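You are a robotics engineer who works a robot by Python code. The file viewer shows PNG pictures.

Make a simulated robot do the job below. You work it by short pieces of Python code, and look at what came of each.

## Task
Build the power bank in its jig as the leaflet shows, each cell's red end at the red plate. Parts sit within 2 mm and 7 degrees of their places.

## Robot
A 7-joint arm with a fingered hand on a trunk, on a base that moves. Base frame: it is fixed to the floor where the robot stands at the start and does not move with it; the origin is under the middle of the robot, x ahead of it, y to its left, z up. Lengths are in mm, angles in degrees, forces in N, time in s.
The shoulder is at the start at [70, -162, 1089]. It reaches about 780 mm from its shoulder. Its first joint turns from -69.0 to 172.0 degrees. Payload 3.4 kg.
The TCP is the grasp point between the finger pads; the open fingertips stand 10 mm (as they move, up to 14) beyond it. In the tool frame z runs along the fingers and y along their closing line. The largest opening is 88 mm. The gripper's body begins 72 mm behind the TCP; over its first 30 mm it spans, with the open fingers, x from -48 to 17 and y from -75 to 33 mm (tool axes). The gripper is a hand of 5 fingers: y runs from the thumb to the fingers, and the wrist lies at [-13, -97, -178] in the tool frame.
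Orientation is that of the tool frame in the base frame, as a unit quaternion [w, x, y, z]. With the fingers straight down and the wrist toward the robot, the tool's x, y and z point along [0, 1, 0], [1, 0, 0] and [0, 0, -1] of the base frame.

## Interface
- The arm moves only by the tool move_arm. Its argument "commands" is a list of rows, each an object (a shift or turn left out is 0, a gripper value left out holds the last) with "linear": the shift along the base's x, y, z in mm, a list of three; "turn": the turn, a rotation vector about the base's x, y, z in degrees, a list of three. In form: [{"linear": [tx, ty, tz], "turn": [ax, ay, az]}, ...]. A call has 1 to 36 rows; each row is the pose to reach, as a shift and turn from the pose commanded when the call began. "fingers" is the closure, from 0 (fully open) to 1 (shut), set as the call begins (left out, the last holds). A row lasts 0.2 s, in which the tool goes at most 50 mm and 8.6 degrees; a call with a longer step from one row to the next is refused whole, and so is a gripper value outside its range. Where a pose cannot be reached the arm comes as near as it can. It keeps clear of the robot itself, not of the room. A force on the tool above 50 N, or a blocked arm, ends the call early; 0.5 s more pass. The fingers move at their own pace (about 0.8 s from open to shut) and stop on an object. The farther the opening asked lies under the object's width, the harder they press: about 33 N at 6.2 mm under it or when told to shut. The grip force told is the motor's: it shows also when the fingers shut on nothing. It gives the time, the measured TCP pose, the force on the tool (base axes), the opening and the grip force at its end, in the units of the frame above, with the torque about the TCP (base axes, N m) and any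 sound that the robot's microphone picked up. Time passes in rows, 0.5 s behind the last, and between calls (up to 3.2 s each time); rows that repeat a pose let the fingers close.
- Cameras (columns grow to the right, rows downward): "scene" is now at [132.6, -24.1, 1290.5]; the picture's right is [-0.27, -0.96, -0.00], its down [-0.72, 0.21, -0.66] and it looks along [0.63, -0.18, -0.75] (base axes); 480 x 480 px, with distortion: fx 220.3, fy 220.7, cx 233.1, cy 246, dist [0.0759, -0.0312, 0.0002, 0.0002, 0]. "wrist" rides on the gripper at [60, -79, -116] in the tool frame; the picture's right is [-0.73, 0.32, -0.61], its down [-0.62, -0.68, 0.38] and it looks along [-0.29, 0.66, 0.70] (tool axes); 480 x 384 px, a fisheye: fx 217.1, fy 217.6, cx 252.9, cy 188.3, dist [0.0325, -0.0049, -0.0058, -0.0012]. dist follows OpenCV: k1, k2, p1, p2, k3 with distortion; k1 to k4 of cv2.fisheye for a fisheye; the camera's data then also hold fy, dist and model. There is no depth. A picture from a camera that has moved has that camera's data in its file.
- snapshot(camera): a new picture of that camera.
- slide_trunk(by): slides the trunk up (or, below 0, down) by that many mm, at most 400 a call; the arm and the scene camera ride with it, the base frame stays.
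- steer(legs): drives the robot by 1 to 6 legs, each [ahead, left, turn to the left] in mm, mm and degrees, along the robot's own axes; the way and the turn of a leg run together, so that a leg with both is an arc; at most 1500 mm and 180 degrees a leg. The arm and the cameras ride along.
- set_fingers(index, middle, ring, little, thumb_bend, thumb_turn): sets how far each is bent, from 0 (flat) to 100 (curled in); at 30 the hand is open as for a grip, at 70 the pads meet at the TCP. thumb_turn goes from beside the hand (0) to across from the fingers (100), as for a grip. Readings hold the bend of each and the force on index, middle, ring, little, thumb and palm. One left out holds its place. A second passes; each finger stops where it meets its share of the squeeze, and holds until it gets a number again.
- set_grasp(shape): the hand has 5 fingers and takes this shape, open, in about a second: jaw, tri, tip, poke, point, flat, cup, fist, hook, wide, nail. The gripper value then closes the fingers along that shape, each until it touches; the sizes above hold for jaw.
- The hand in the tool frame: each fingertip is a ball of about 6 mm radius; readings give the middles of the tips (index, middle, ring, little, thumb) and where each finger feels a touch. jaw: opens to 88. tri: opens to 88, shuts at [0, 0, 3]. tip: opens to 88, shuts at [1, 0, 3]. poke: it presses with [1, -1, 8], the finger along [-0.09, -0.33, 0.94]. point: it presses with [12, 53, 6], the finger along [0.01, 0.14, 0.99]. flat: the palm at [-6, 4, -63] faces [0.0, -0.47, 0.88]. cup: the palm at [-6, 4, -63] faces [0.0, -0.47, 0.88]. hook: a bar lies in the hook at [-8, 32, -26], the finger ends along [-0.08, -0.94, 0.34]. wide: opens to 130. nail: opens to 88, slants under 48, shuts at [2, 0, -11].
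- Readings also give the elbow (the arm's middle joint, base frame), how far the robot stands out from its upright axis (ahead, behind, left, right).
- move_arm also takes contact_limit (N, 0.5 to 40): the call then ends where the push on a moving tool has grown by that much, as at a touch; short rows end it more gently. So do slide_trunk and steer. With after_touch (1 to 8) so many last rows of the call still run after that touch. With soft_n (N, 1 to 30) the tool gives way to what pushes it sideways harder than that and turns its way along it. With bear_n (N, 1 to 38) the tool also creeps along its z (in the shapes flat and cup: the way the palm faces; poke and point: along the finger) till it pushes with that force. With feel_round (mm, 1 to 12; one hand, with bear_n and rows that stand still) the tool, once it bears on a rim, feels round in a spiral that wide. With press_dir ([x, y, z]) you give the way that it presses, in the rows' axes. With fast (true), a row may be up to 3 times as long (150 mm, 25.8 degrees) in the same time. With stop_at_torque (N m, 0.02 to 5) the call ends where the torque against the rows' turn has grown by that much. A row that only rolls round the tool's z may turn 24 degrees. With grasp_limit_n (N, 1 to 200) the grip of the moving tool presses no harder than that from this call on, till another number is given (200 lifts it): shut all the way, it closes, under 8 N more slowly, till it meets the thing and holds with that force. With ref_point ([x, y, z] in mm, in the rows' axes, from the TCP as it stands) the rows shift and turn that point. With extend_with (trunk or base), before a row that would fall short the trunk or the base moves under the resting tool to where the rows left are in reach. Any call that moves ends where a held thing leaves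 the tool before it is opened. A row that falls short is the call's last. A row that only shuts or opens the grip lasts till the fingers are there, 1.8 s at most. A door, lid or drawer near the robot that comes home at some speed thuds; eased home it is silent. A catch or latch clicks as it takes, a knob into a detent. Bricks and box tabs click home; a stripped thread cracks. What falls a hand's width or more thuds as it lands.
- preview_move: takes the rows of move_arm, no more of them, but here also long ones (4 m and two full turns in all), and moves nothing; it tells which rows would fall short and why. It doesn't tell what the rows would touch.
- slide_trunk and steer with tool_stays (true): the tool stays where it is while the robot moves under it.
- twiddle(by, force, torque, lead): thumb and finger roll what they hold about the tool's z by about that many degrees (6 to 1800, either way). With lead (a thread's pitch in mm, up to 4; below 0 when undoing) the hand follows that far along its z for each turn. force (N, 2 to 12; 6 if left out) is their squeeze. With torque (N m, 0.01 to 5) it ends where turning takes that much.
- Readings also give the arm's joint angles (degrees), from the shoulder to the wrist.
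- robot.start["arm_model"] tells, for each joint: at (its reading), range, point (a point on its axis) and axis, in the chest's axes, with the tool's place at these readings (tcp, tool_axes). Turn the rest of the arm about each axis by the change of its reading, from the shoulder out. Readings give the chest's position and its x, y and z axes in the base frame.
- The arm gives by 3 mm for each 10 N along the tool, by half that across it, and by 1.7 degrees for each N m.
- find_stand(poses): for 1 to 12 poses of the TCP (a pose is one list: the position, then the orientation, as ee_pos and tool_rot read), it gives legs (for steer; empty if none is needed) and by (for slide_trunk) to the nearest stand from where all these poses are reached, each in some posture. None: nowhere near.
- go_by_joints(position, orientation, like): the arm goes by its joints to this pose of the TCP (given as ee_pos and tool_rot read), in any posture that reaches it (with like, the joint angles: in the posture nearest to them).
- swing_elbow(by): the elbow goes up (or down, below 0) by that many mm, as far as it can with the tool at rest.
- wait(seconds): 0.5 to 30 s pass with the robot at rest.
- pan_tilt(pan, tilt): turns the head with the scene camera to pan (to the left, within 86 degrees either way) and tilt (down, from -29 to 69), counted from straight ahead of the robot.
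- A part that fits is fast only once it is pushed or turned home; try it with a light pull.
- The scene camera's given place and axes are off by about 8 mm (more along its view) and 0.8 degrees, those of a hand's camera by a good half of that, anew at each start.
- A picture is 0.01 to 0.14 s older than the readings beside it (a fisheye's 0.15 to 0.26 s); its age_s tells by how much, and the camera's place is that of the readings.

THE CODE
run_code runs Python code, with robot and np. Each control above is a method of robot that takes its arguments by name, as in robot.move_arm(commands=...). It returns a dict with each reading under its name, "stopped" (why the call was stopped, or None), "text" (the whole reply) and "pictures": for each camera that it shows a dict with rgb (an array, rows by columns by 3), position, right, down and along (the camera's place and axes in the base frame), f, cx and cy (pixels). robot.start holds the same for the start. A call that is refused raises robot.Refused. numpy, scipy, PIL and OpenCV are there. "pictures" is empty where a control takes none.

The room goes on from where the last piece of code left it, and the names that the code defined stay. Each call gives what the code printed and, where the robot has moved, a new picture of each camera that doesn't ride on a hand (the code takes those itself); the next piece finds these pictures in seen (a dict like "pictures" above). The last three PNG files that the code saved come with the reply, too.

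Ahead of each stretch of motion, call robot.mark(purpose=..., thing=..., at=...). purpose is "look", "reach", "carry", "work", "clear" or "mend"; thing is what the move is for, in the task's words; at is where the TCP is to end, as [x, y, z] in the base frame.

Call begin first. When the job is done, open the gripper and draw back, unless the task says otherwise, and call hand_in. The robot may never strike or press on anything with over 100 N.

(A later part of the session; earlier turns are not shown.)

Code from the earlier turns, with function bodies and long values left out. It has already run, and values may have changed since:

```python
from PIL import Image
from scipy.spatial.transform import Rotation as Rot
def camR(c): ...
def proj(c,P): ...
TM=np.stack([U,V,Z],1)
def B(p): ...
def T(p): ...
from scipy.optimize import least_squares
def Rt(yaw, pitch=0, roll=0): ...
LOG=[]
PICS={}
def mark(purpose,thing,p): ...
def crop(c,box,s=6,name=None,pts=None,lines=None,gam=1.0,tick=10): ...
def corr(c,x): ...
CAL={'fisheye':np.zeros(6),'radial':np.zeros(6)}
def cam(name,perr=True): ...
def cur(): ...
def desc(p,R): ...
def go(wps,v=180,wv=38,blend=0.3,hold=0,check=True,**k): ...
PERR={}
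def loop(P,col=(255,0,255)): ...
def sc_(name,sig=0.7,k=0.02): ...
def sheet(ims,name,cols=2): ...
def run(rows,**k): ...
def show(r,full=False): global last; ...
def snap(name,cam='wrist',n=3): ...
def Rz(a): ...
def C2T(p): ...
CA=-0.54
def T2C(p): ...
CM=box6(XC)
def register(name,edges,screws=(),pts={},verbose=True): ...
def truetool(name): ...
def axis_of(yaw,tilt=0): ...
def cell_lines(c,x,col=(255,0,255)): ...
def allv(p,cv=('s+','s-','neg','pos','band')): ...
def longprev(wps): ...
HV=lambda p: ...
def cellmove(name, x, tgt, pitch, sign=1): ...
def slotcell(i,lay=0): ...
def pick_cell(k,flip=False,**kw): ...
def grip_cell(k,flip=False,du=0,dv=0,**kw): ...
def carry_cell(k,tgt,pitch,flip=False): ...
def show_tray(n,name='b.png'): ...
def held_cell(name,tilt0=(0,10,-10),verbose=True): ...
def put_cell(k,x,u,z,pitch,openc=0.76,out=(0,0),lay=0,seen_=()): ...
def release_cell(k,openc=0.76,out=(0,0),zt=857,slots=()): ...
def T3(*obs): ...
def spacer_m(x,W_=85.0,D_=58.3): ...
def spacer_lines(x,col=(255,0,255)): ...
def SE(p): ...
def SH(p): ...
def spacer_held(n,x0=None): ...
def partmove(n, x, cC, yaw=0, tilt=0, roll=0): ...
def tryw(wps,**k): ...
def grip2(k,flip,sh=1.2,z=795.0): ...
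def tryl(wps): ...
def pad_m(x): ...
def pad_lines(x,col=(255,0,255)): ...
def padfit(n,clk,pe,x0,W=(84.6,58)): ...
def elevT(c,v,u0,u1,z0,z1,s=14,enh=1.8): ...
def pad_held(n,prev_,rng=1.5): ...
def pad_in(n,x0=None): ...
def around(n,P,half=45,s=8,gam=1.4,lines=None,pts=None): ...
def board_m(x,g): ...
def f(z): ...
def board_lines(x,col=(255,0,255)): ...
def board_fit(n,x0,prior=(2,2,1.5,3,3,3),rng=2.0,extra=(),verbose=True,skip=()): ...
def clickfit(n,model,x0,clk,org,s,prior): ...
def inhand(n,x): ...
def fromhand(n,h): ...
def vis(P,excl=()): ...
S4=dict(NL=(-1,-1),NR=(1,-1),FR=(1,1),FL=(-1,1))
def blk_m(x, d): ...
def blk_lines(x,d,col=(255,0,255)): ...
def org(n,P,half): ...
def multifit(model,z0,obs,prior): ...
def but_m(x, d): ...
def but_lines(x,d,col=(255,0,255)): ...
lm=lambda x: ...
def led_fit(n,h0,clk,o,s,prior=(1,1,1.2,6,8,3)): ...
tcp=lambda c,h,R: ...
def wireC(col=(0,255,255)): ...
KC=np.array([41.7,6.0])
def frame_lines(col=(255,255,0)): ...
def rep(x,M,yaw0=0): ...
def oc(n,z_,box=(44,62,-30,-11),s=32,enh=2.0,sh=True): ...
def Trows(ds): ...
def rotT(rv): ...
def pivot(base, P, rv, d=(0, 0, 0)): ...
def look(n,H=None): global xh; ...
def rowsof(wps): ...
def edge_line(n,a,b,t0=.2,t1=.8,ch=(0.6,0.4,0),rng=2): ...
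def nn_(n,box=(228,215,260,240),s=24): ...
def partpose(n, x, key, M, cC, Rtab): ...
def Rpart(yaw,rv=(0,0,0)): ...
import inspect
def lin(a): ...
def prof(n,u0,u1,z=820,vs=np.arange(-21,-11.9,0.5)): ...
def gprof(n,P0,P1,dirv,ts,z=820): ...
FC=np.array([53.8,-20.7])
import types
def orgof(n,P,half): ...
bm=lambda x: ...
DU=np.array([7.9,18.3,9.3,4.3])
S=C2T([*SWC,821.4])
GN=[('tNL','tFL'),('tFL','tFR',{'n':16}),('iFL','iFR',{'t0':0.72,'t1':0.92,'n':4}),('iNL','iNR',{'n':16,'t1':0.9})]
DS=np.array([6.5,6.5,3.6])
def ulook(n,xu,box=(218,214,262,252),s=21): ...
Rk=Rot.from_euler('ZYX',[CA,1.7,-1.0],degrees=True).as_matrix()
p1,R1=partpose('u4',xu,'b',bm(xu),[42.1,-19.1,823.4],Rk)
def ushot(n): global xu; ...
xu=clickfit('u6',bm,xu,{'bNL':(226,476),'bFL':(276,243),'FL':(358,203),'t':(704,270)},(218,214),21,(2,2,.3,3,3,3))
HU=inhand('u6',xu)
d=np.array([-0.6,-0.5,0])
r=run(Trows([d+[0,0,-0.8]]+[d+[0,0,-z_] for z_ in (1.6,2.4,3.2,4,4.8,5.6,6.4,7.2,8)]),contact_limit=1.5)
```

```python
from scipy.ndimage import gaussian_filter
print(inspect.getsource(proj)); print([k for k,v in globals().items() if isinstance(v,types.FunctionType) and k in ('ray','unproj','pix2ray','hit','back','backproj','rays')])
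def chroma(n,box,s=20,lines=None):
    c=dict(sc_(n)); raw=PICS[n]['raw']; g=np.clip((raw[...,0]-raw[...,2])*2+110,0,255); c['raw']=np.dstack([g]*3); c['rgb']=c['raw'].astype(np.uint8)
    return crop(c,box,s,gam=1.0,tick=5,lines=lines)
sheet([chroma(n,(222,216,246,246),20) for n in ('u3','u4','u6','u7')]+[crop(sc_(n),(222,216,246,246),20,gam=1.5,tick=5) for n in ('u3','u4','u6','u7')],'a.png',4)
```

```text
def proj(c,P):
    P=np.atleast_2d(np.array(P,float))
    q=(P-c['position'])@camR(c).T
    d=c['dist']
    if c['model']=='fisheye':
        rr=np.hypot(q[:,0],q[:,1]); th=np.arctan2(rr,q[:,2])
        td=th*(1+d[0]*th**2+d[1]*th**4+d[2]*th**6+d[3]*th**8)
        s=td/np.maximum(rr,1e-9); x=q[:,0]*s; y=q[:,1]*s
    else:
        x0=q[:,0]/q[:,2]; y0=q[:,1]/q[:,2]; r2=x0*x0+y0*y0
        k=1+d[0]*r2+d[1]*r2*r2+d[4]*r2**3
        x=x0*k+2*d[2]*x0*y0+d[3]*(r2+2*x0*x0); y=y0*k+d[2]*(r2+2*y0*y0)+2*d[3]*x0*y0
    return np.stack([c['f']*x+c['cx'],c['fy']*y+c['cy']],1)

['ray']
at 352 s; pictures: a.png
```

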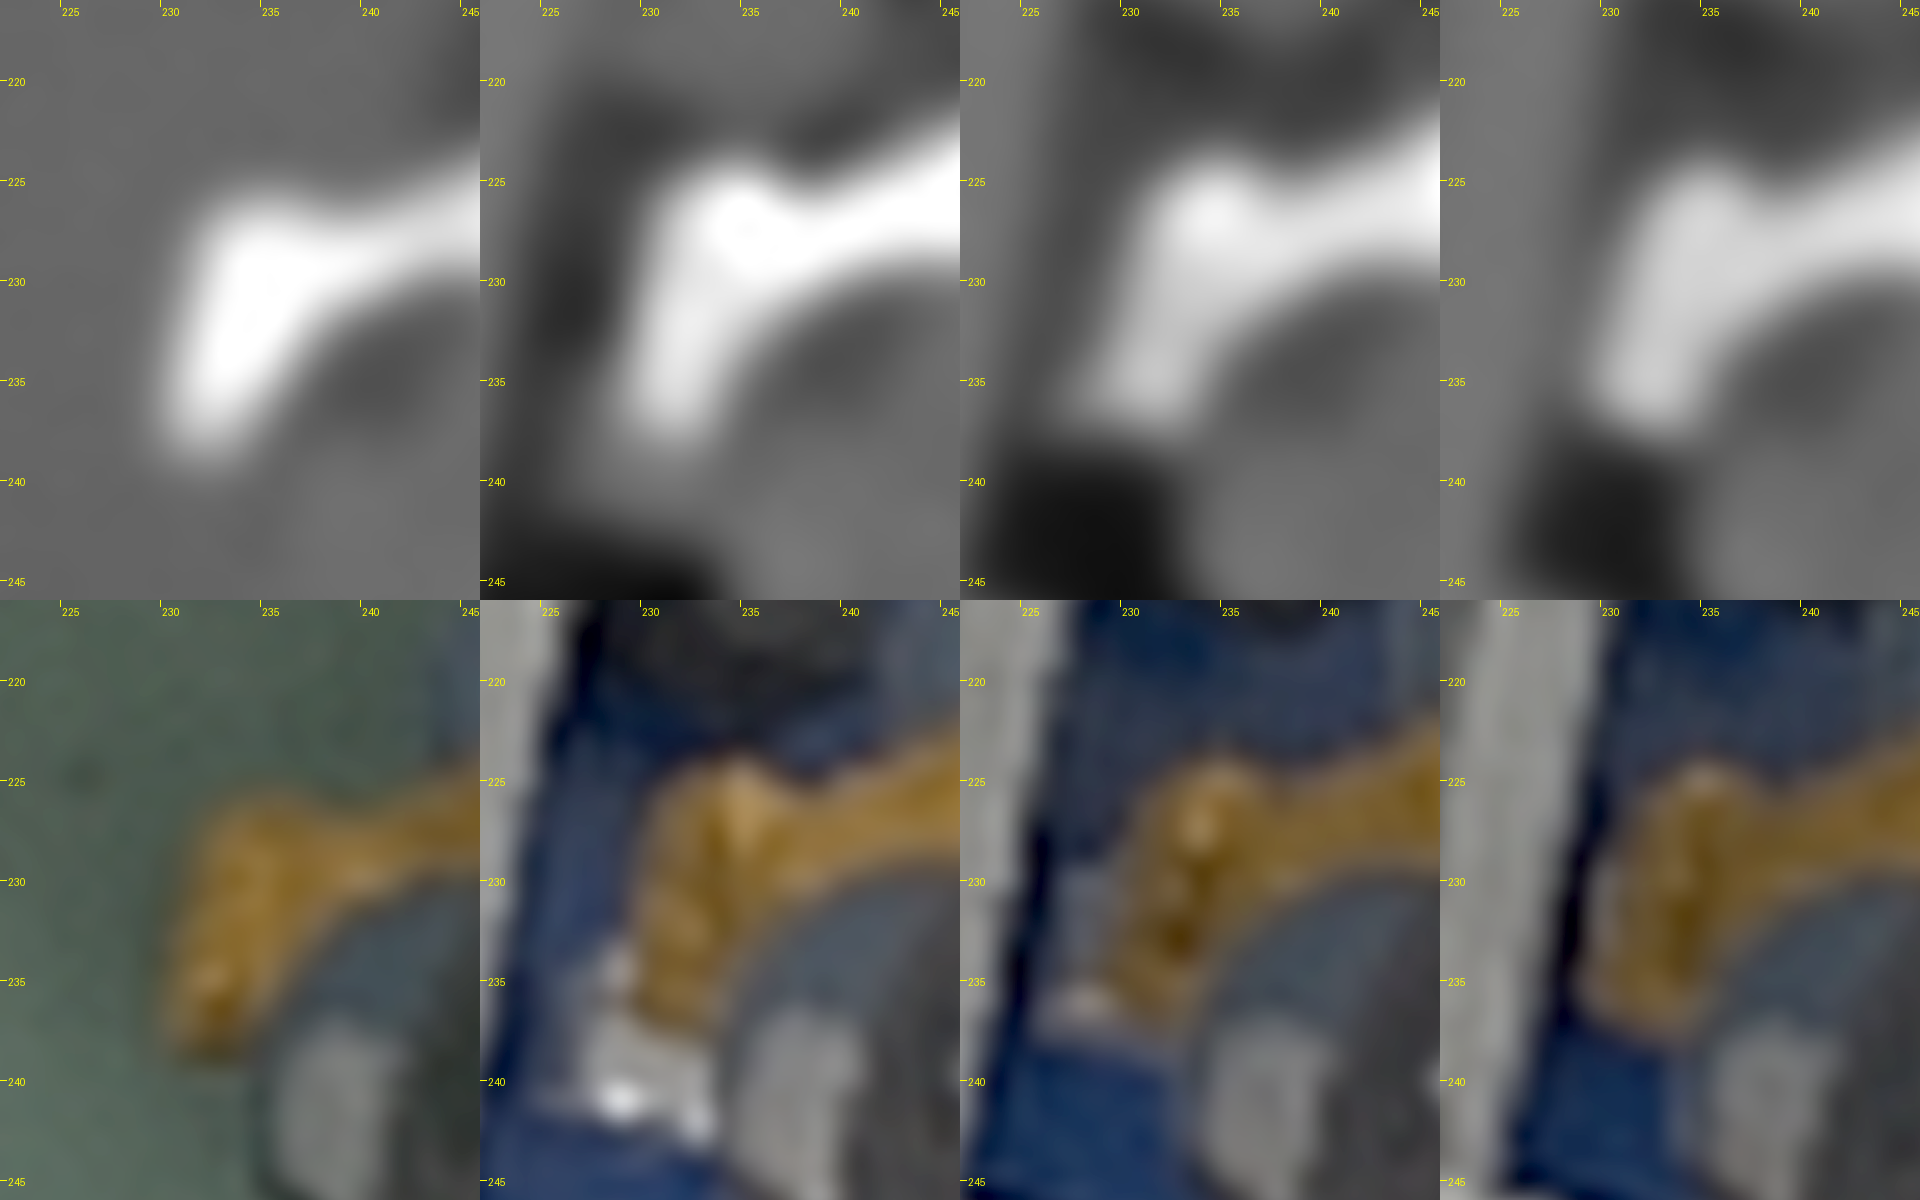

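```python
def raysT(n,box,ss=4):
    c=cam(n); xs_=box[0]-0.5+(np.arange((box[2]-box[0])*ss)+.5)/ss; ys_=box[1]-0.5+(np.arange((box[3]-box[1])*ss)+.5)/ss
    X,Y=np.meshgrid(xs_,ys_); x=(X-c['cx'])/c['f']; y=(Y-c['cy'])/c['fy']; td=np.hypot(x,y); th=td.copy(); d=c['dist']
    for i in range(8): th=td/(1+d[0]*th**2+d[1]*th**4+d[2]*th**6+d[3]*th**8)
    q=np.stack([np.sin(th)*x/td,np.sin(th)*y/td,np.cos(th)],-1); D=q@camR(c)@TM
    return T(c['position']),D
def hitbox(O,D,top,ang,dims,id0):
    R=Rot.from_euler('ZYX',ang,degrees=True).as_matrix(); o=(O-top)@R; d=D@R
    lo=np.array([-dims[0]/2,-dims[1]/2,-dims[2]]); hi=np.array([dims[0]/2,dims[1]/2,0])
    t1=(lo-o)/d; t2=(hi-o)/d; tn=np.minimum(t1,t2); tf=np.maximum(t1,t2).min(-1); ax=tn.argmax(-1); t=tn.max(-1)
    return np.where(t<tf,t,np.inf),id0+ax
def hitcyl(O,D,top,ang,r,h,id0):
    R=Rot.from_euler('ZYX',ang,degrees=True).as_matrix(); o=(O-top)@R; d=D@R
    a=d[...,0]**2+d[...,1]**2; b=o[0]*d[...,0]+o[1]*d[...,1]; cc=o[0]**2+o[1]**2-r*r; q=b*b-a*cc; sq=np.sqrt(np.maximum(q,0))
    ta=(-b-sq)/a; tb=(-b+sq)/a; z0=(0-o[2])/d[...,2]; z1=(-h-o[2])/d[...,2]; t=np.maximum(ta,z0); ok=(q>0)&(t<np.minimum(tb,z1))
    return np.where(ok,t,np.inf),id0+(z0>ta)
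YCC=np.array([[.299,.587,.114],[-.1687,-.3313,.5],[.5,-.4187,-.0813]])
def synth(n,box,prims,mask,ss=6,sy=0.75,sc=1.35,RD=None):
    O,D=RD; tb=np.full(D.shape[:2],1e9); ID=np.zeros(D.shape[:2],int)
    for t,i in prims(O,D):
        m=t<tb; tb=np.where(m,t,tb); ID=np.where(m,i,ID)
    h,w=D.shape[0]//ss,D.shape[1]//ss; ids=range(ID.max()+1)
    cov=np.array([(ID==i).reshape(h,ss,w,ss).mean((1,3)) for i in ids])
    yy,xx=np.mgrid[:h,:w]; ex=[cov[0]*(xx/w-.5),cov[0]*(yy/h-.5),cov[0]*(yy/h-.5)**2]
    cov=np.concatenate([cov,ex]); img=PICS[n]['raw'][box[1]:box[3],box[0]:box[2]]@YCC.T; out=np.zeros_like(img); res=[]
    for k,(sg,wt) in enumerate([(sy,1/4.),(sc,1/2.5),(sc,1/2.5)]):
        A=np.array([gaussian_filter(c_,sg,mode='nearest') for c_ in cov]).reshape(len(cov),-1).T; mm=mask.ravel()
        co=np.linalg.solve(A[mm].T@A[mm]+1e-3*np.eye(A.shape[1]),A[mm].T@img[...,k].ravel()[mm]); o=(A@co).reshape(h,w); out[...,k]=o; res.append(((o-img[...,k]).ravel()[mm])*wt)
    return np.concatenate(res),out@np.linalg.inv(YCC).T
```

```text
at 352 s; pictures: none, as the robot has not moved
```

```python
def ufit(n,x0,box=(218,217,246,247),fixS=False,w=9.3,hb=4.3):
    RD=raysT(n,box,6); raw=PICS[n]['raw'][box[1]:box[3],box[0]:box[2]]; yy,xx=np.mgrid[box[1]:box[3],box[0]:box[2]]
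    c=cam(n); dv=proj(c,B([C2T([28.3,-30,835.3]),C2T([28.3,0,835.3])])); xd=dv[0,0]+(yy-dv[0,1])*(dv[1,0]-dv[0,0])/(dv[1,1]-dv[0,1])
    mask=(np.hypot(xx-245.3,yy-241.5)>13.3)&(xx>xd+1.6)&(yy>220)&(yy<244)&(xx<243)
    b0=bm(x0)['b']
    def prims(z):
        ang=[z[2],x0[4],x0[5]]; R=Rot.from_euler('ZYX',ang,degrees=True).as_matrix(); b=np.r_[z[:2],b0[2]]
        return lambda O,D:[hitbox(O,D,b+R@[0,0,z[6]],ang,[z[5],z[5],z[6]],1),hitcyl(O,D,b+R@[0,0,DU[1]],ang,DU[0]/2,DU[1]-1,4),hitbox(O,D,np.r_[z[3:5],821.4],[CA,0,0],DS,6)]
    z0=np.r_[b0[:2],x0[3],S[:2],w,hb]; pr=np.array([1.5,1.5,8,.15 if fixS else .5,.15 if fixS else .5,.15,.3])
    f=lambda z:np.r_[synth(n,box,prims(z),mask,RD=RD)[0],(z-z0)/pr]
    def jac(z):
        st=[.15,.15,1.5,.15,.15,.2,.2]; return np.array([(f(z+np.eye(7)[i]*st[i])-f(z-np.eye(7)[i]*st[i]))/(2*st[i]) for i in range(7)]).T
    o=least_squares(f,z0,jac=jac,loss='soft_l1',max_nfev=25); z=o.x
    print(n,'foot',T2C(np.r_[z[:2],b0[2]]).round(2),'yaw',(z[2]-CA).round(1),'switch',T2C(np.r_[z[3:5],821.4]).round(2),'w,h',z[5:].round(2),'rms',np.sqrt(np.mean(o.fun**2)).round(2))
    out=synth(n,box,prims(z),mask,RD=RD)[1]; g=lambda a:Image.fromarray((255*np.clip(a/255,0,1)**(1/1.5)).astype(np.uint8)).resize((a.shape[1]*16,a.shape[0]*16),Image.LANCZOS)
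    return z,g(raw),g(np.where(mask[...,None],out,raw*0.5))
o=[ufit(n,fromhand(n,HU),fixS=(n=='u7')) for n in ('u4','u5','u6','u7')]
sheet([a[1] for a in o]+[a[2] for a in o],'a.png',4)
```

```text
u4 foot [ 39.07 -18.12 831.39] yaw 1.9 switch [ 42.34 -18.92 821.4 ] w,h [9.01 5.2 ] rms 1.11
u5 foot [ 41.11 -18.41 825.39] yaw -1.8 switch [ 42.39 -18.71 821.4 ] w,h [8.49 6.84] rms 0.89
u6 foot [ 42.72 -18.15 824.08] yaw 12.5 switch [ 42.54 -19.15 821.4 ] w,h [9.22 4.3 ] rms 0.89
u7 foot [ 42.29 -18.7  821.32] yaw -2.3 switch [ 41.93 -19.14 821.4 ] w,h [9.12 4.13] rms 0.57
at 352 s; pictures: a.png
```

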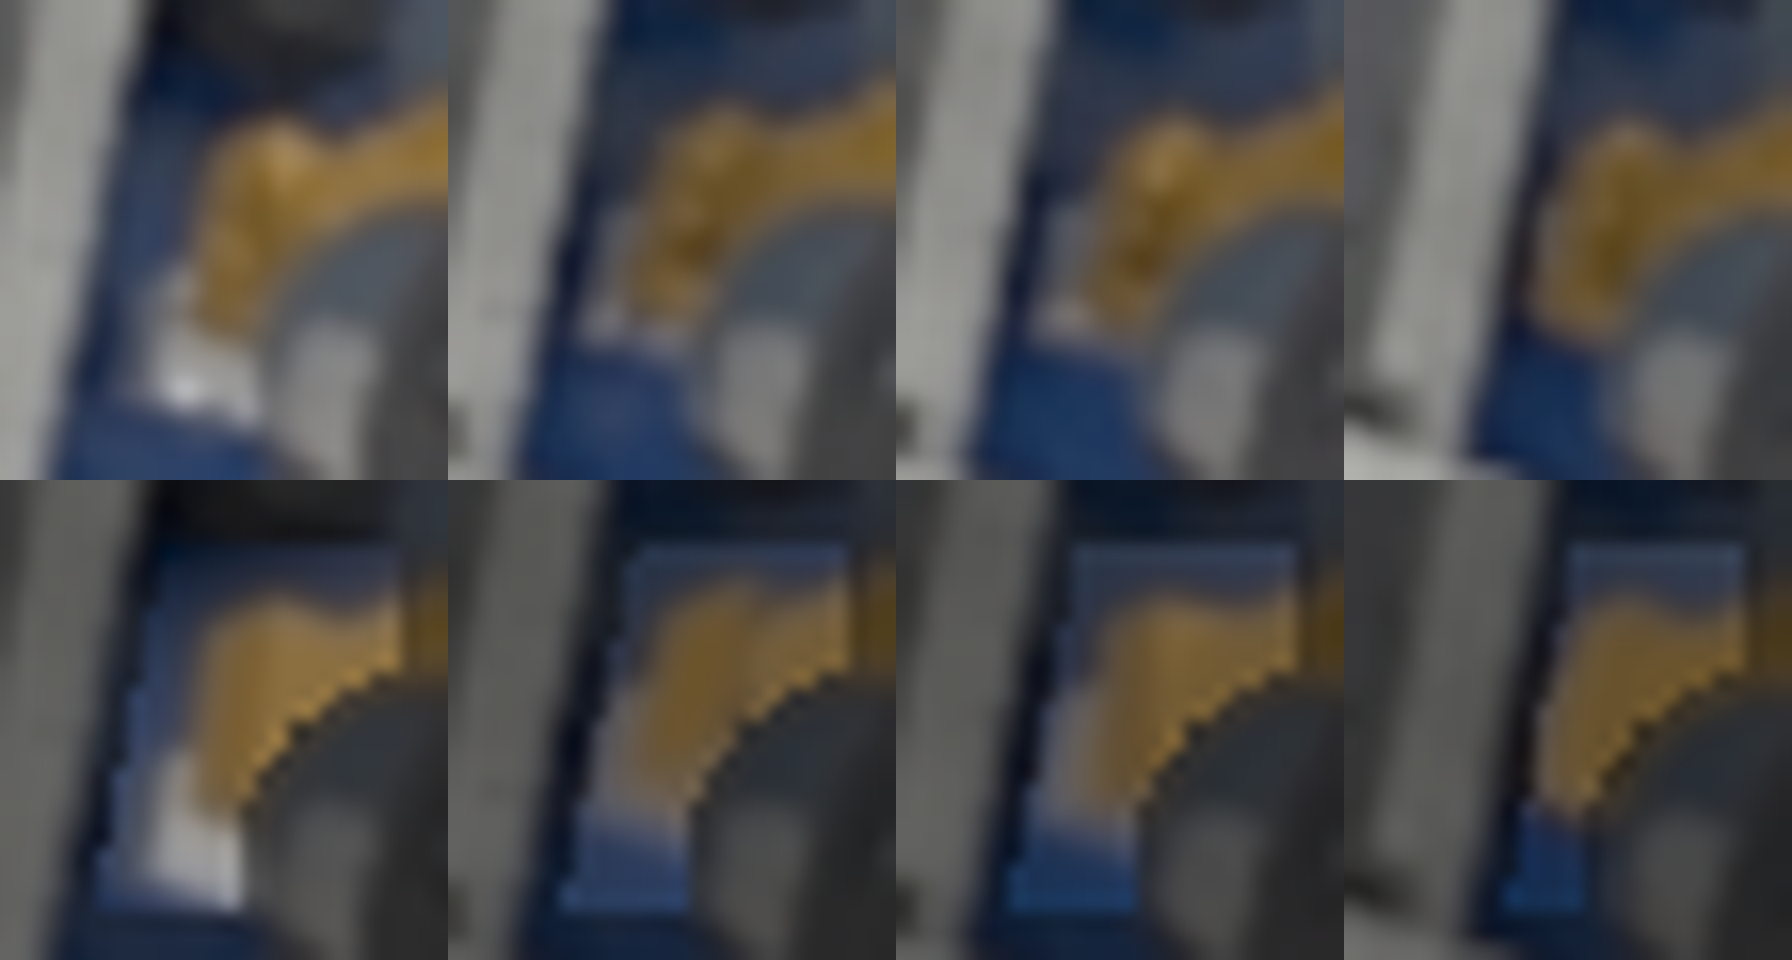

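```python
def wiggle(c,rad,N,turns,yaw0=0,yawA=0,nyaw=2.5):
    rows=[]
    for i in range(1,N+1):
        s=i/N; ph=2*np.pi*turns*s+np.pi*1.25; rr=rad[0]+(rad[1]-rad[0])*s
        rows.append({'linear':(TM@np.array([c[0]+rr*np.cos(ph),c[1]+rr*np.sin(ph),0])).round(3).tolist(),'turn':[0,0,round(yaw0+yawA*np.sin(2*np.pi*nyaw*s),2)]})
    rows+=[{'linear':(TM@np.array([c[0],c[1],0])).round(3).tolist(),'turn':[0,0,yaw0]}]*2
    return rows
r=run(wiggle([-0.1,-0.1],(0.6,1.2),14,2,yaw0=2,yawA=3),bear_n=2,press_dir=[0,0,-1])
ushot('u8')
```

```text
t 355.0 [ 44.6  -6.5 836. ] yaw -13.7 p -0.6 r -0.3 F [0.4 0.9 2. ] gap 5.3 gf 6.8 ff [7.2, 0.0, 0.0, 0.0, 6.1, 0.0] q [-46, 12, 4, 116, -27, -54, 75]
    touch: [[1.1, 3.1, 3.1], -, -, -, [1.2, -4.4, 2.2]]
    cmd [ 45.4  -7.4 836.1] yaw -13.5 p -0.9 r -1.1
u8 cam-implied tool [ 45.3  -8.  837.3] yaw -13.6 p -0.8 r -0.2 | cmd [ 45.4  -7.4 836.1] yaw -13.5 p -0.9 r -1.1
u8 reg [ 0.01 -0.84 -0.64  0.06  0.07  0.14] ['sNR', 'sNL'] n 46 rms 0.48 tool [ 44.3  -7.1 837.2] yaw -13.6 p -0.6 r -0.3
top [ 41.86 -19.8  837.69] bottom [ 40.88 -20.35 819.43] ang [-0.1  3.1 -1.7]
at 355 s; pictures: scene, a.png
```

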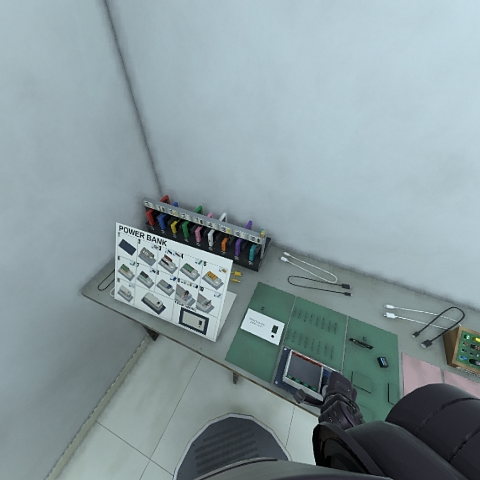

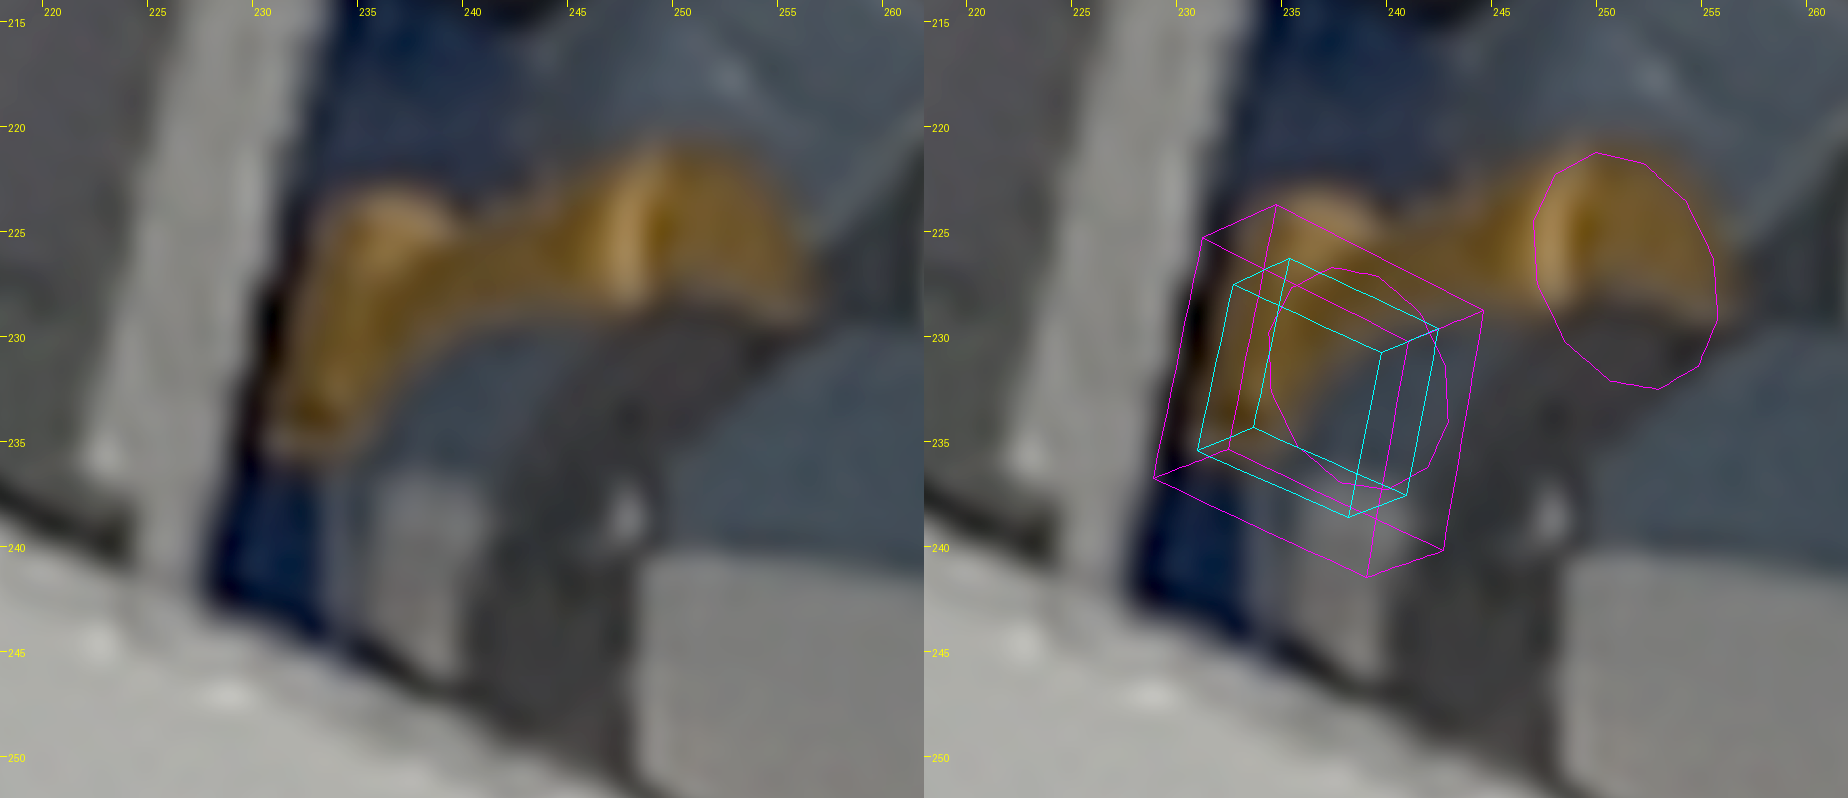

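```python
r=run(Trows([[0.3,0.6,0],[0.6,1.2,0],[0.6,1.3,0],[0.6,1.3,0],[0.6,1.3,0]]),bear_n=4,press_dir=[0,0,-1])
GN2=[('tNL','tFL'),('tFL','tFR',{'n':16}),('iFL','iFR',{'t0':0.72,'t1':0.92,'n':4}),('iNL','iNR',{'n':14,'t1':0.8}),('dRN','dRF',{'n':8,'t0':0.15,'t1':0.8})]
snap('u9',n=6); register('u9',GN2,('sNR','sNL')); print(last['fingertips'])
xseat=np.r_[S[:2],817.8+DU[1],CA,0,0]
ulook('u9',xseat)
```

```text
t 356.2 [ 45.7  -7.  834.8] yaw -13.7 p -0.6 r -0.3 F [-0.1 -0.   3.1] gap 5.3 gf 6.7 ff [6.6, 0.0, 0.0, 0.1, 6.6, 0.1] q [-46, 12, 4, 116, -27, -54, 75]
    mean force: [-0.06, -0.2, 2.34]
    touch: [[0.2, 3.5, 3.1], -, -, -, [1.6, -3.9, 2.3]]
    heard: snap
    cmd [ 46.1  -6.2 834. ] yaw -13.5 p -0.9 r -1.1
u9 cam-implied tool [ 45.6  -4.8 836.4] yaw -13.6 p -0.7 r -0.2 | cmd [ 46.1  -6.2 834. ] yaw -13.5 p -0.9 r -1.1
u9 reg [ 0.56 -0.62 -0.23  0.09  0.14  0.04] ['sNR', 'sNL'] n 54 rms 0.49 tool [ 45.6  -5.8 835.9] yaw -13.6 p -0.5 r -0.2
[[1.1, 7.2, 2.7], [-7.9, -2.6, -49.5], [-21.1, -3.6, -54.6], [-30.9, -4.7, -58.3], [1.0, -7.8, 1.9]]
at 356 s; pictures: scene, a.png
```

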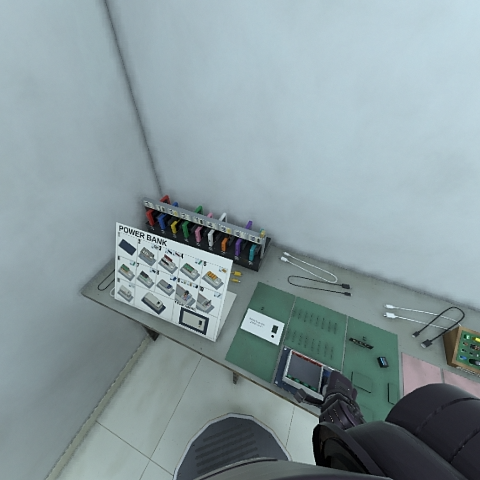

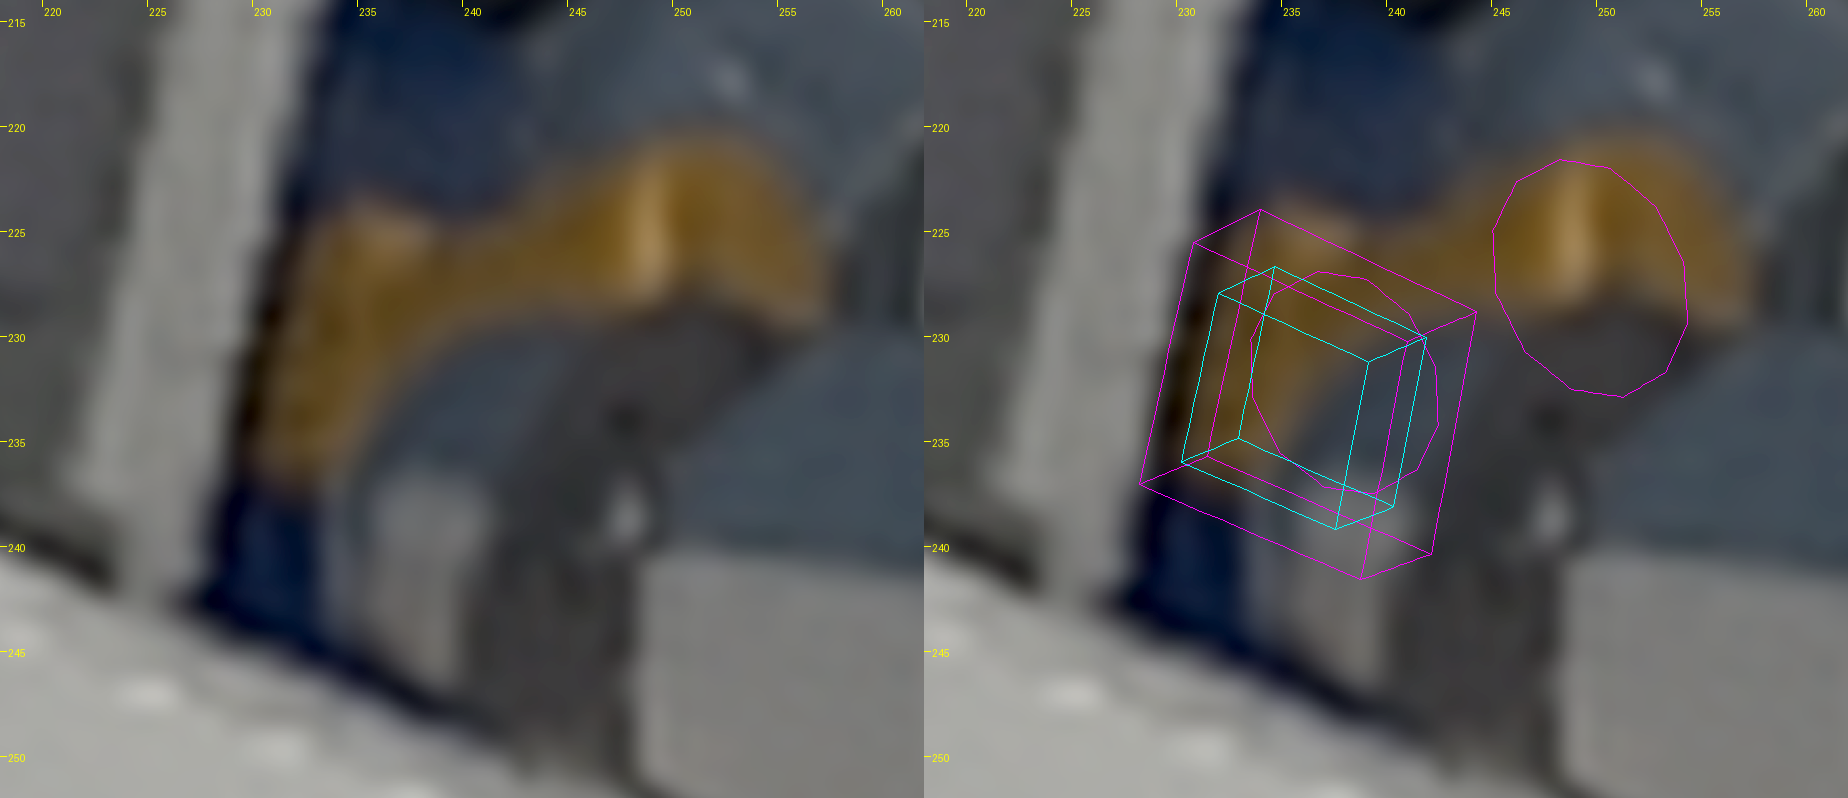

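```python
for t in LOG:
    if 'heard' in t:
        d={l.split(':')[0]:l.split(':',1)[1] for l in t.split('\n') if ':' in l}; print(d['time'],T(np.array(eval(d['ee_pos']))).round(1),d['heard'])
Pc=T(cur()[0]); Rc_=cur()[1]
mark('clear','button',Pc+[0,0,17])
r=run(Trows([[0.1,0.5,0.8],[0.2,0.7,1.5],[0.2,0.7,6],[0.2,0.7,13],[1,1,17]]),fingers=0.885,grasp_limit_n=200)
th=np.array(last['fingertips'][4]); print(last['fingertips'])
Rq=Rt(-13.5); L0=C2T([*FC,830.0]); pth=L0+[0,0,6.5]-TM.T@Rq@np.array([0.5,-11,2.6]); print(pth)
mark('reach','LED',pth)
r=go([(pth+[0,0,11],Rq),(pth+[0,0,6],Rq)],v=60,hold=1)
snap('f2',n=6); register('f2',GN2,('sNR','sNL'))
xl2=np.r_[L0,CA,0,0]
sheet([crop(sc_('f2'),(205,205,265,265),15,gam=1.4),crop(sc_('f2'),(205,205,265,265),15,gam=1.4,lines=but_lines(xseat,DU)+blk_lines(xl2,[8,8,12.2]))],'a.png',2)
pw,Rw=truetool('f2'); print('thumb centre',T2C(T(pw+Rw@np.array(last['fingertips'][4]))).round(1))
```

```text
25.9 [  1.1  13.2 823.8]  snap
 271.2 [ 43.7  19.5 828.6]  snap
 356.2 [ 45.7  -7.  834.8]  snap
t 358.2 [ 46.9  -3.6 850.5] yaw -13.7 p -0.6 r -0.3 F [-0.2 -0.5  0.5] gap 11.9 gf 0.0 ff [0.0, 0.0, 0.1, 0.0, 0.0, 0.0] q [-47, 13, 5, 120, -25, -56, 73]
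[[0.4, 10.5, 2.5], [-7.4, -3.9, -43.2], [-20.7, -5.3, -49.3], [-29.6, -7.1, -54.4], [1.7, -11.6, 1.7]]
[ 58.80660453   3.47322024 839.1       ]
t 359.5 [ 60.2   3.4 846.2] yaw -13.6 p 0.4 r 0.5 F [-0.9  1.   0.5] gap 12.0 gf 0.1 ff [0.1, 0.1, 0.0, 0.0, 0.0, 0.0] q [-48, 15, 7, 118, -21, -54, 74]
f2 cam-implied tool [ 59.    3.8 845.1] yaw -13.6 p 0.4 r 0.5 | cmd [ 58.8   3.5 845.1] yaw -13.5 p -0.0 r 0.0
f2 reg [ 0.28 -0.69 -1.14  0.11  0.13  0.  ] ['sNR', 'sNL'] n 54 rms 0.43 tool [ 58.8   3.2 846.6] yaw -13.6 p 0.6 r 0.5
thumb centre [ 52.5 -21.3 845.1]
at 360 s; pictures: scene, a.png
```

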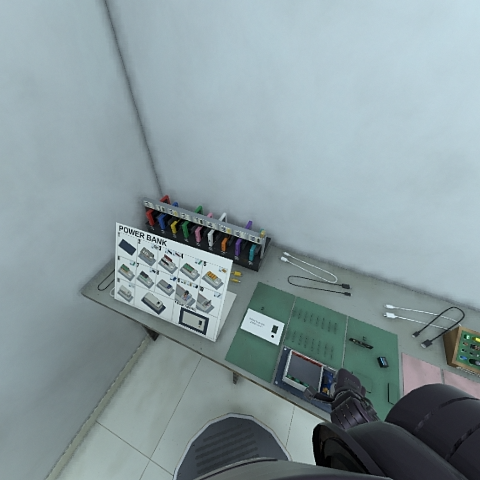

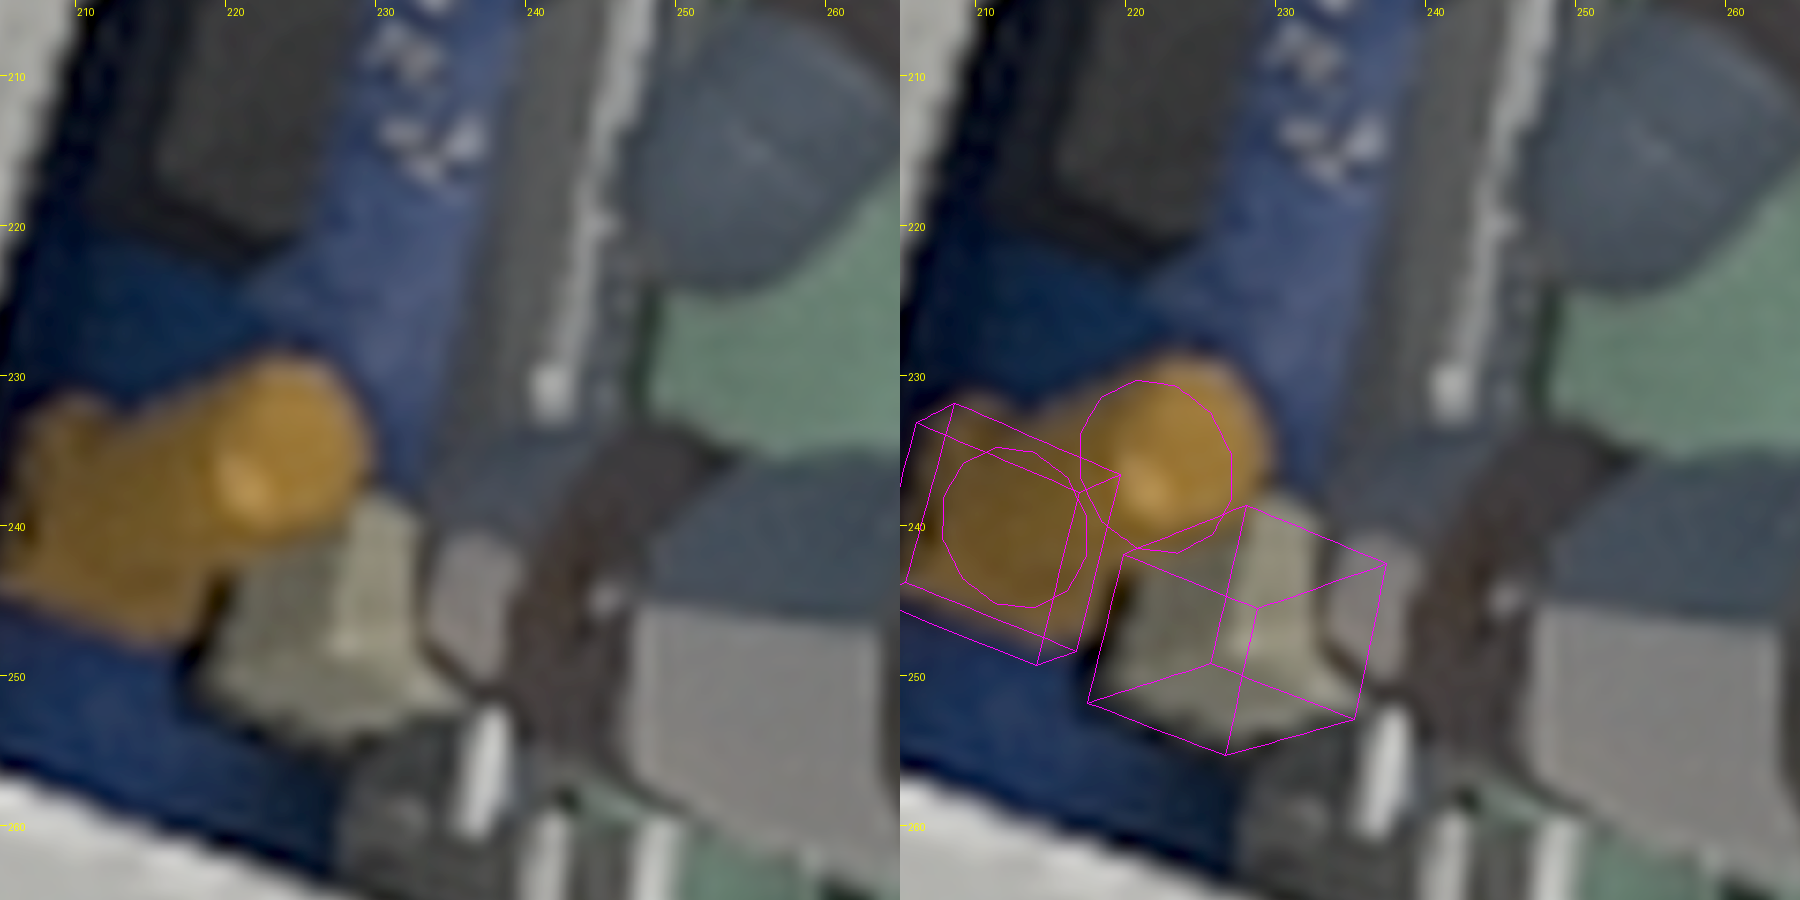

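```python
mark('work','LED',pth)
r=run(Trows([[0.8,0.5,-2.5],[0.8,0.5,-4.5],[0.8,0.5,-5.5],[0.8,0.5,-6.5],[0.8,0.5,-7.5],[0.8,0.5,-8.5],[0.8,0.5,-9.5],[0.8,0.5,-10.5]]),contact_limit=5)
print(last['fingertips'])
snap('f3',n=6); register('f3',GN2,('sNR','sNL'))
sheet([crop(sc_('f3'),(205,205,265,265),15,gam=1.4),crop(sc_('f3'),(205,205,265,265),15,gam=1.4,lines=but_lines(xseat,DU)+blk_lines(xl2,[8,8,12.2]))],'a.png',2)
```

```text
t 361.3 [ 57.    4.8 842.2] yaw -13.5 p 0.5 r 0.4 F [-0.2 -0.3  2.8] gap 10.3 gf 0.1 ff [0.0, 0.0, 0.1, 0.0, 2.4, 0.1] q [-47, 15, 6, 117, -21, -54, 73]
    touch: [-, -, -, -, [2.9, -14.4, 9.9]]
    stopped in row 6: the force on the tool changed by as much as was asked; the commanded pose now lies on the row's line, as far along as the tool got
    cmd [ 59.6   4.  839.6] yaw -13.5 p -0.0 r 0.0
[[0.4, 10.5, 2.5], [-7.5, -3.1, -38.5], [-21.4, -5.3, -46.9], [-30.9, -6.6, -52.6], [0.3, -12.6, 3.1]]
f3 cam-implied tool [ 57.1   4.4 841. ] yaw -13.6 p 0.4 r 0.5 | cmd [ 59.6   4.  839.6] yaw -13.5 p -0.0 r 0.0
f3 reg [ 0.31 -0.19  0.71  0.16  0.1  -0.03] ['sNR', 'sNL'] n 52 rms 0.45 tool [ 57.6   4.8 841. ] yaw -13.6 p 0.6 r 0.5
at 361 s; pictures: scene, a.png
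```

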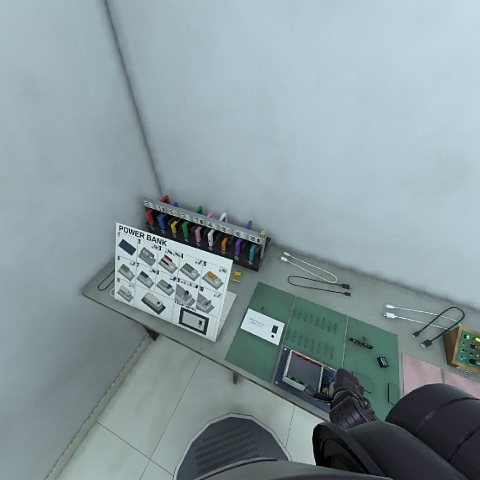

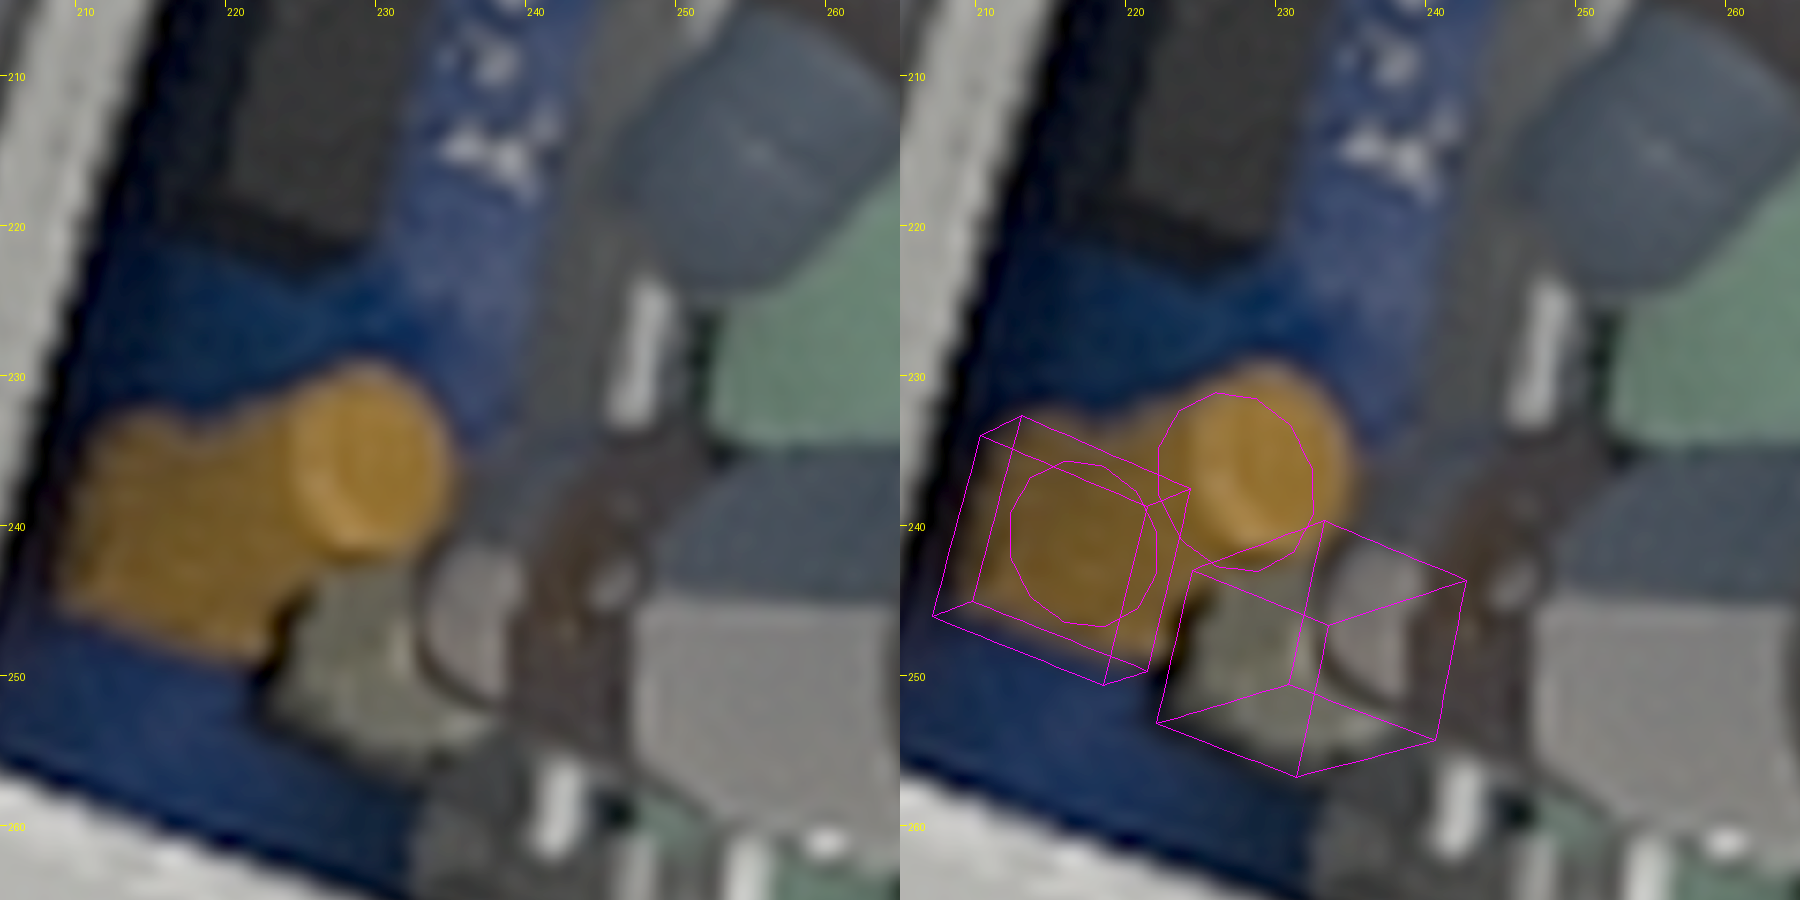

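```python
ob={'f1':{k:np.array([203,211])+np.array(q)/20 for k,q in {'FR':(490,283),'NR':(650,378),'NL':(580,588),'FL':(420,485)}.items()},
    'f2':{k:np.array([205,205])+np.array(q)/15 for k,q in {'FL':(362,488),'NL':(325,655),'NR':(470,708)}.items()}}
def mf2(model,z0,obs,prior,sp=0.35,sr=0.08):
    V=list(obs); n0=len(z0)
    def f(z):
        M=model(z[:n0]); r=[(z[:n0]-z0)/np.array(prior)]
        for i,n in enumerate(V):
            e=z[n0+6*i:n0+6+6*i]; c=corr(PICS[n],CAL['fisheye']+e+PERR.get(n,np.zeros(6))); r+=[e[:3]/sp,e[3:]/sr]
            for k,q in obs[n].items(): r.append((proj(c,B(M[k]))[0]-q)/0.4)
        return np.concatenate(r)
    o=least_squares(f,np.r_[z0,np.zeros(6*len(V))],loss='soft_l1'); print(o.x[:n0].round(2),'rms',np.sqrt(np.mean(o.fun**2)).round(2)); return o.x[:n0]
z=mf2(lambda z:blk_m(np.r_[z[:4],0,0],[z[4],z[4],12]),np.r_[L0,CA,8],ob,(2,2,3,5,.5)); print(T2C(z[:3]))
sheet([crop(sc_('f2'),(150,130,300,290),6,gam=1.2,tick=20,lines=[(CM[e[0]],CM[e[1]],(255,0,255)) for e in GN2]+loop([C2T([KC[0]+a*4.05,KC[1]+b*9.15,825.4]) for a,b in S4.values()],(255,255,0)))],'a.png',1)
```

```text
[ 55.71  -6.53 830.74  -0.01   8.23] rms 0.42
[ 53.75470922 -20.12697656 830.74260871]
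at 361 s; pictures: a.png
```

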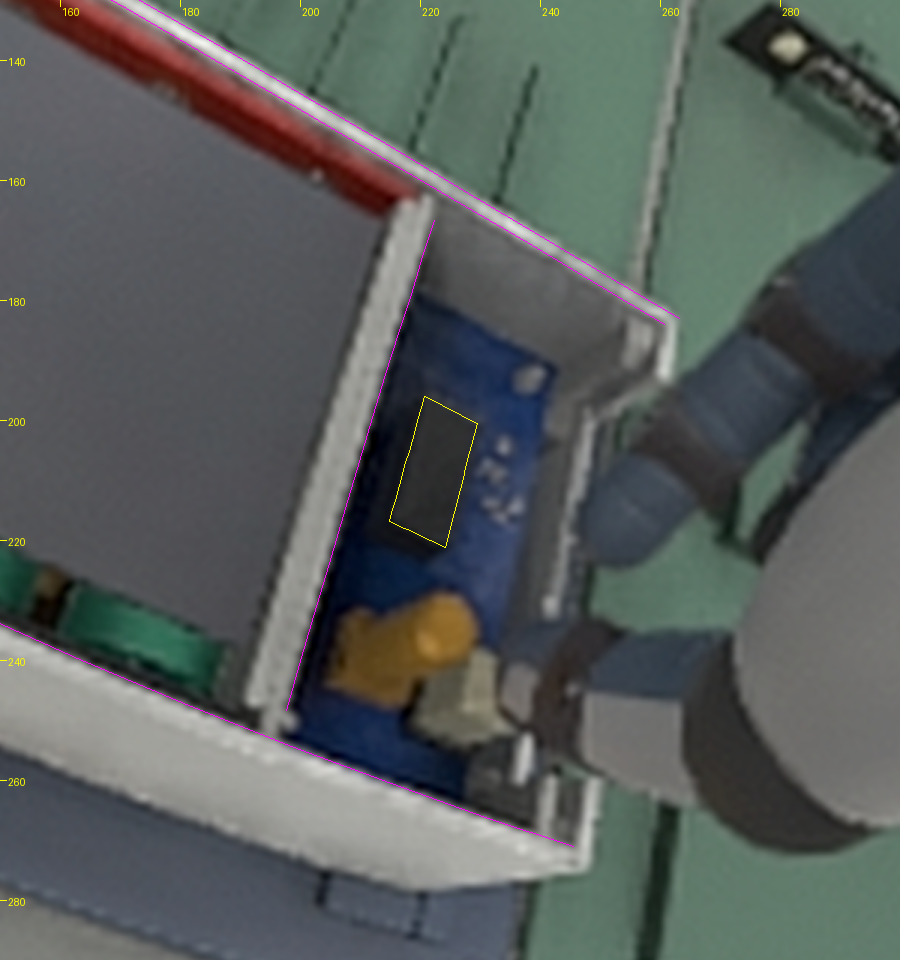

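```python
r=run(Trows([[0.3,0.2,2.5],[2.4,1.0,3.2],[2.6,1.2,1.8]]))
r=run(Trows([[0,0,0]]*6),bear_n=8,press_dir=[0,0,-1]); print(last['fingertips'])
snap('f4',n=6); register('f4',GN2,('sNR','sNL'))
xl2=np.r_[z[:4],0,0]
sheet([crop(sc_('f4'),(205,205,265,265),15,gam=1.4),crop(sc_('f4'),(205,205,265,265),15,gam=1.4,lines=but_lines(xseat,DU)+blk_lines(xl2,[8,8,12.9]))],'a.png',2)
```

```text
t 362.1 [ 62.7   4.6 842.4] yaw -13.6 p 0.5 r 0.3 F [ 0.6 -0.4  0.7] gap 10.6 gf 0.0 ff [0.0, 0.0, 0.1, 0.1, 0.0, 0.0] q [-48, 15, 7, 117, -21, -53, 73]
t 363.7 [ 60.7   4.5 839.4] yaw -13.5 p 0.5 r 0.6 F [ 0.4 -0.7  6.4] gap 11.3 gf 0.0 ff [0.2, 0.0, 0.1, 0.0, 6.2, 0.1] q [-47, 15, 7, 116, -21, -53, 73]
    mean force: [-1.01, 0.06, 6.9]
    touch: [-, -, -, -, [2.8, -14.1, 9.1]]
    cmd [ 62.    4.5 837.8] yaw -13.5 p -0.0 r 0.0
[[0.4, 10.5, 2.5], [-7.5, -3.1, -38.5], [-21.4, -5.3, -46.9], [-30.9, -6.6, -52.6], [0.3, -11.9, 2.7]]
f4 cam-implied tool [ 61.    4.6 841.2] yaw -13.6 p 0.5 r 0.4 | cmd [ 62.    4.5 837.8] yaw -13.5 p -0.0 r 0.0
f4 reg [ 0.7  -0.94  0.15  0.15  0.09 -0.01] ['sNR', 'sNL'] n 53 rms 0.41 tool [ 61.1   5.1 840.5] yaw -13.6 p 0.6 r 0.5
at 364 s; pictures: scene, a.png
```

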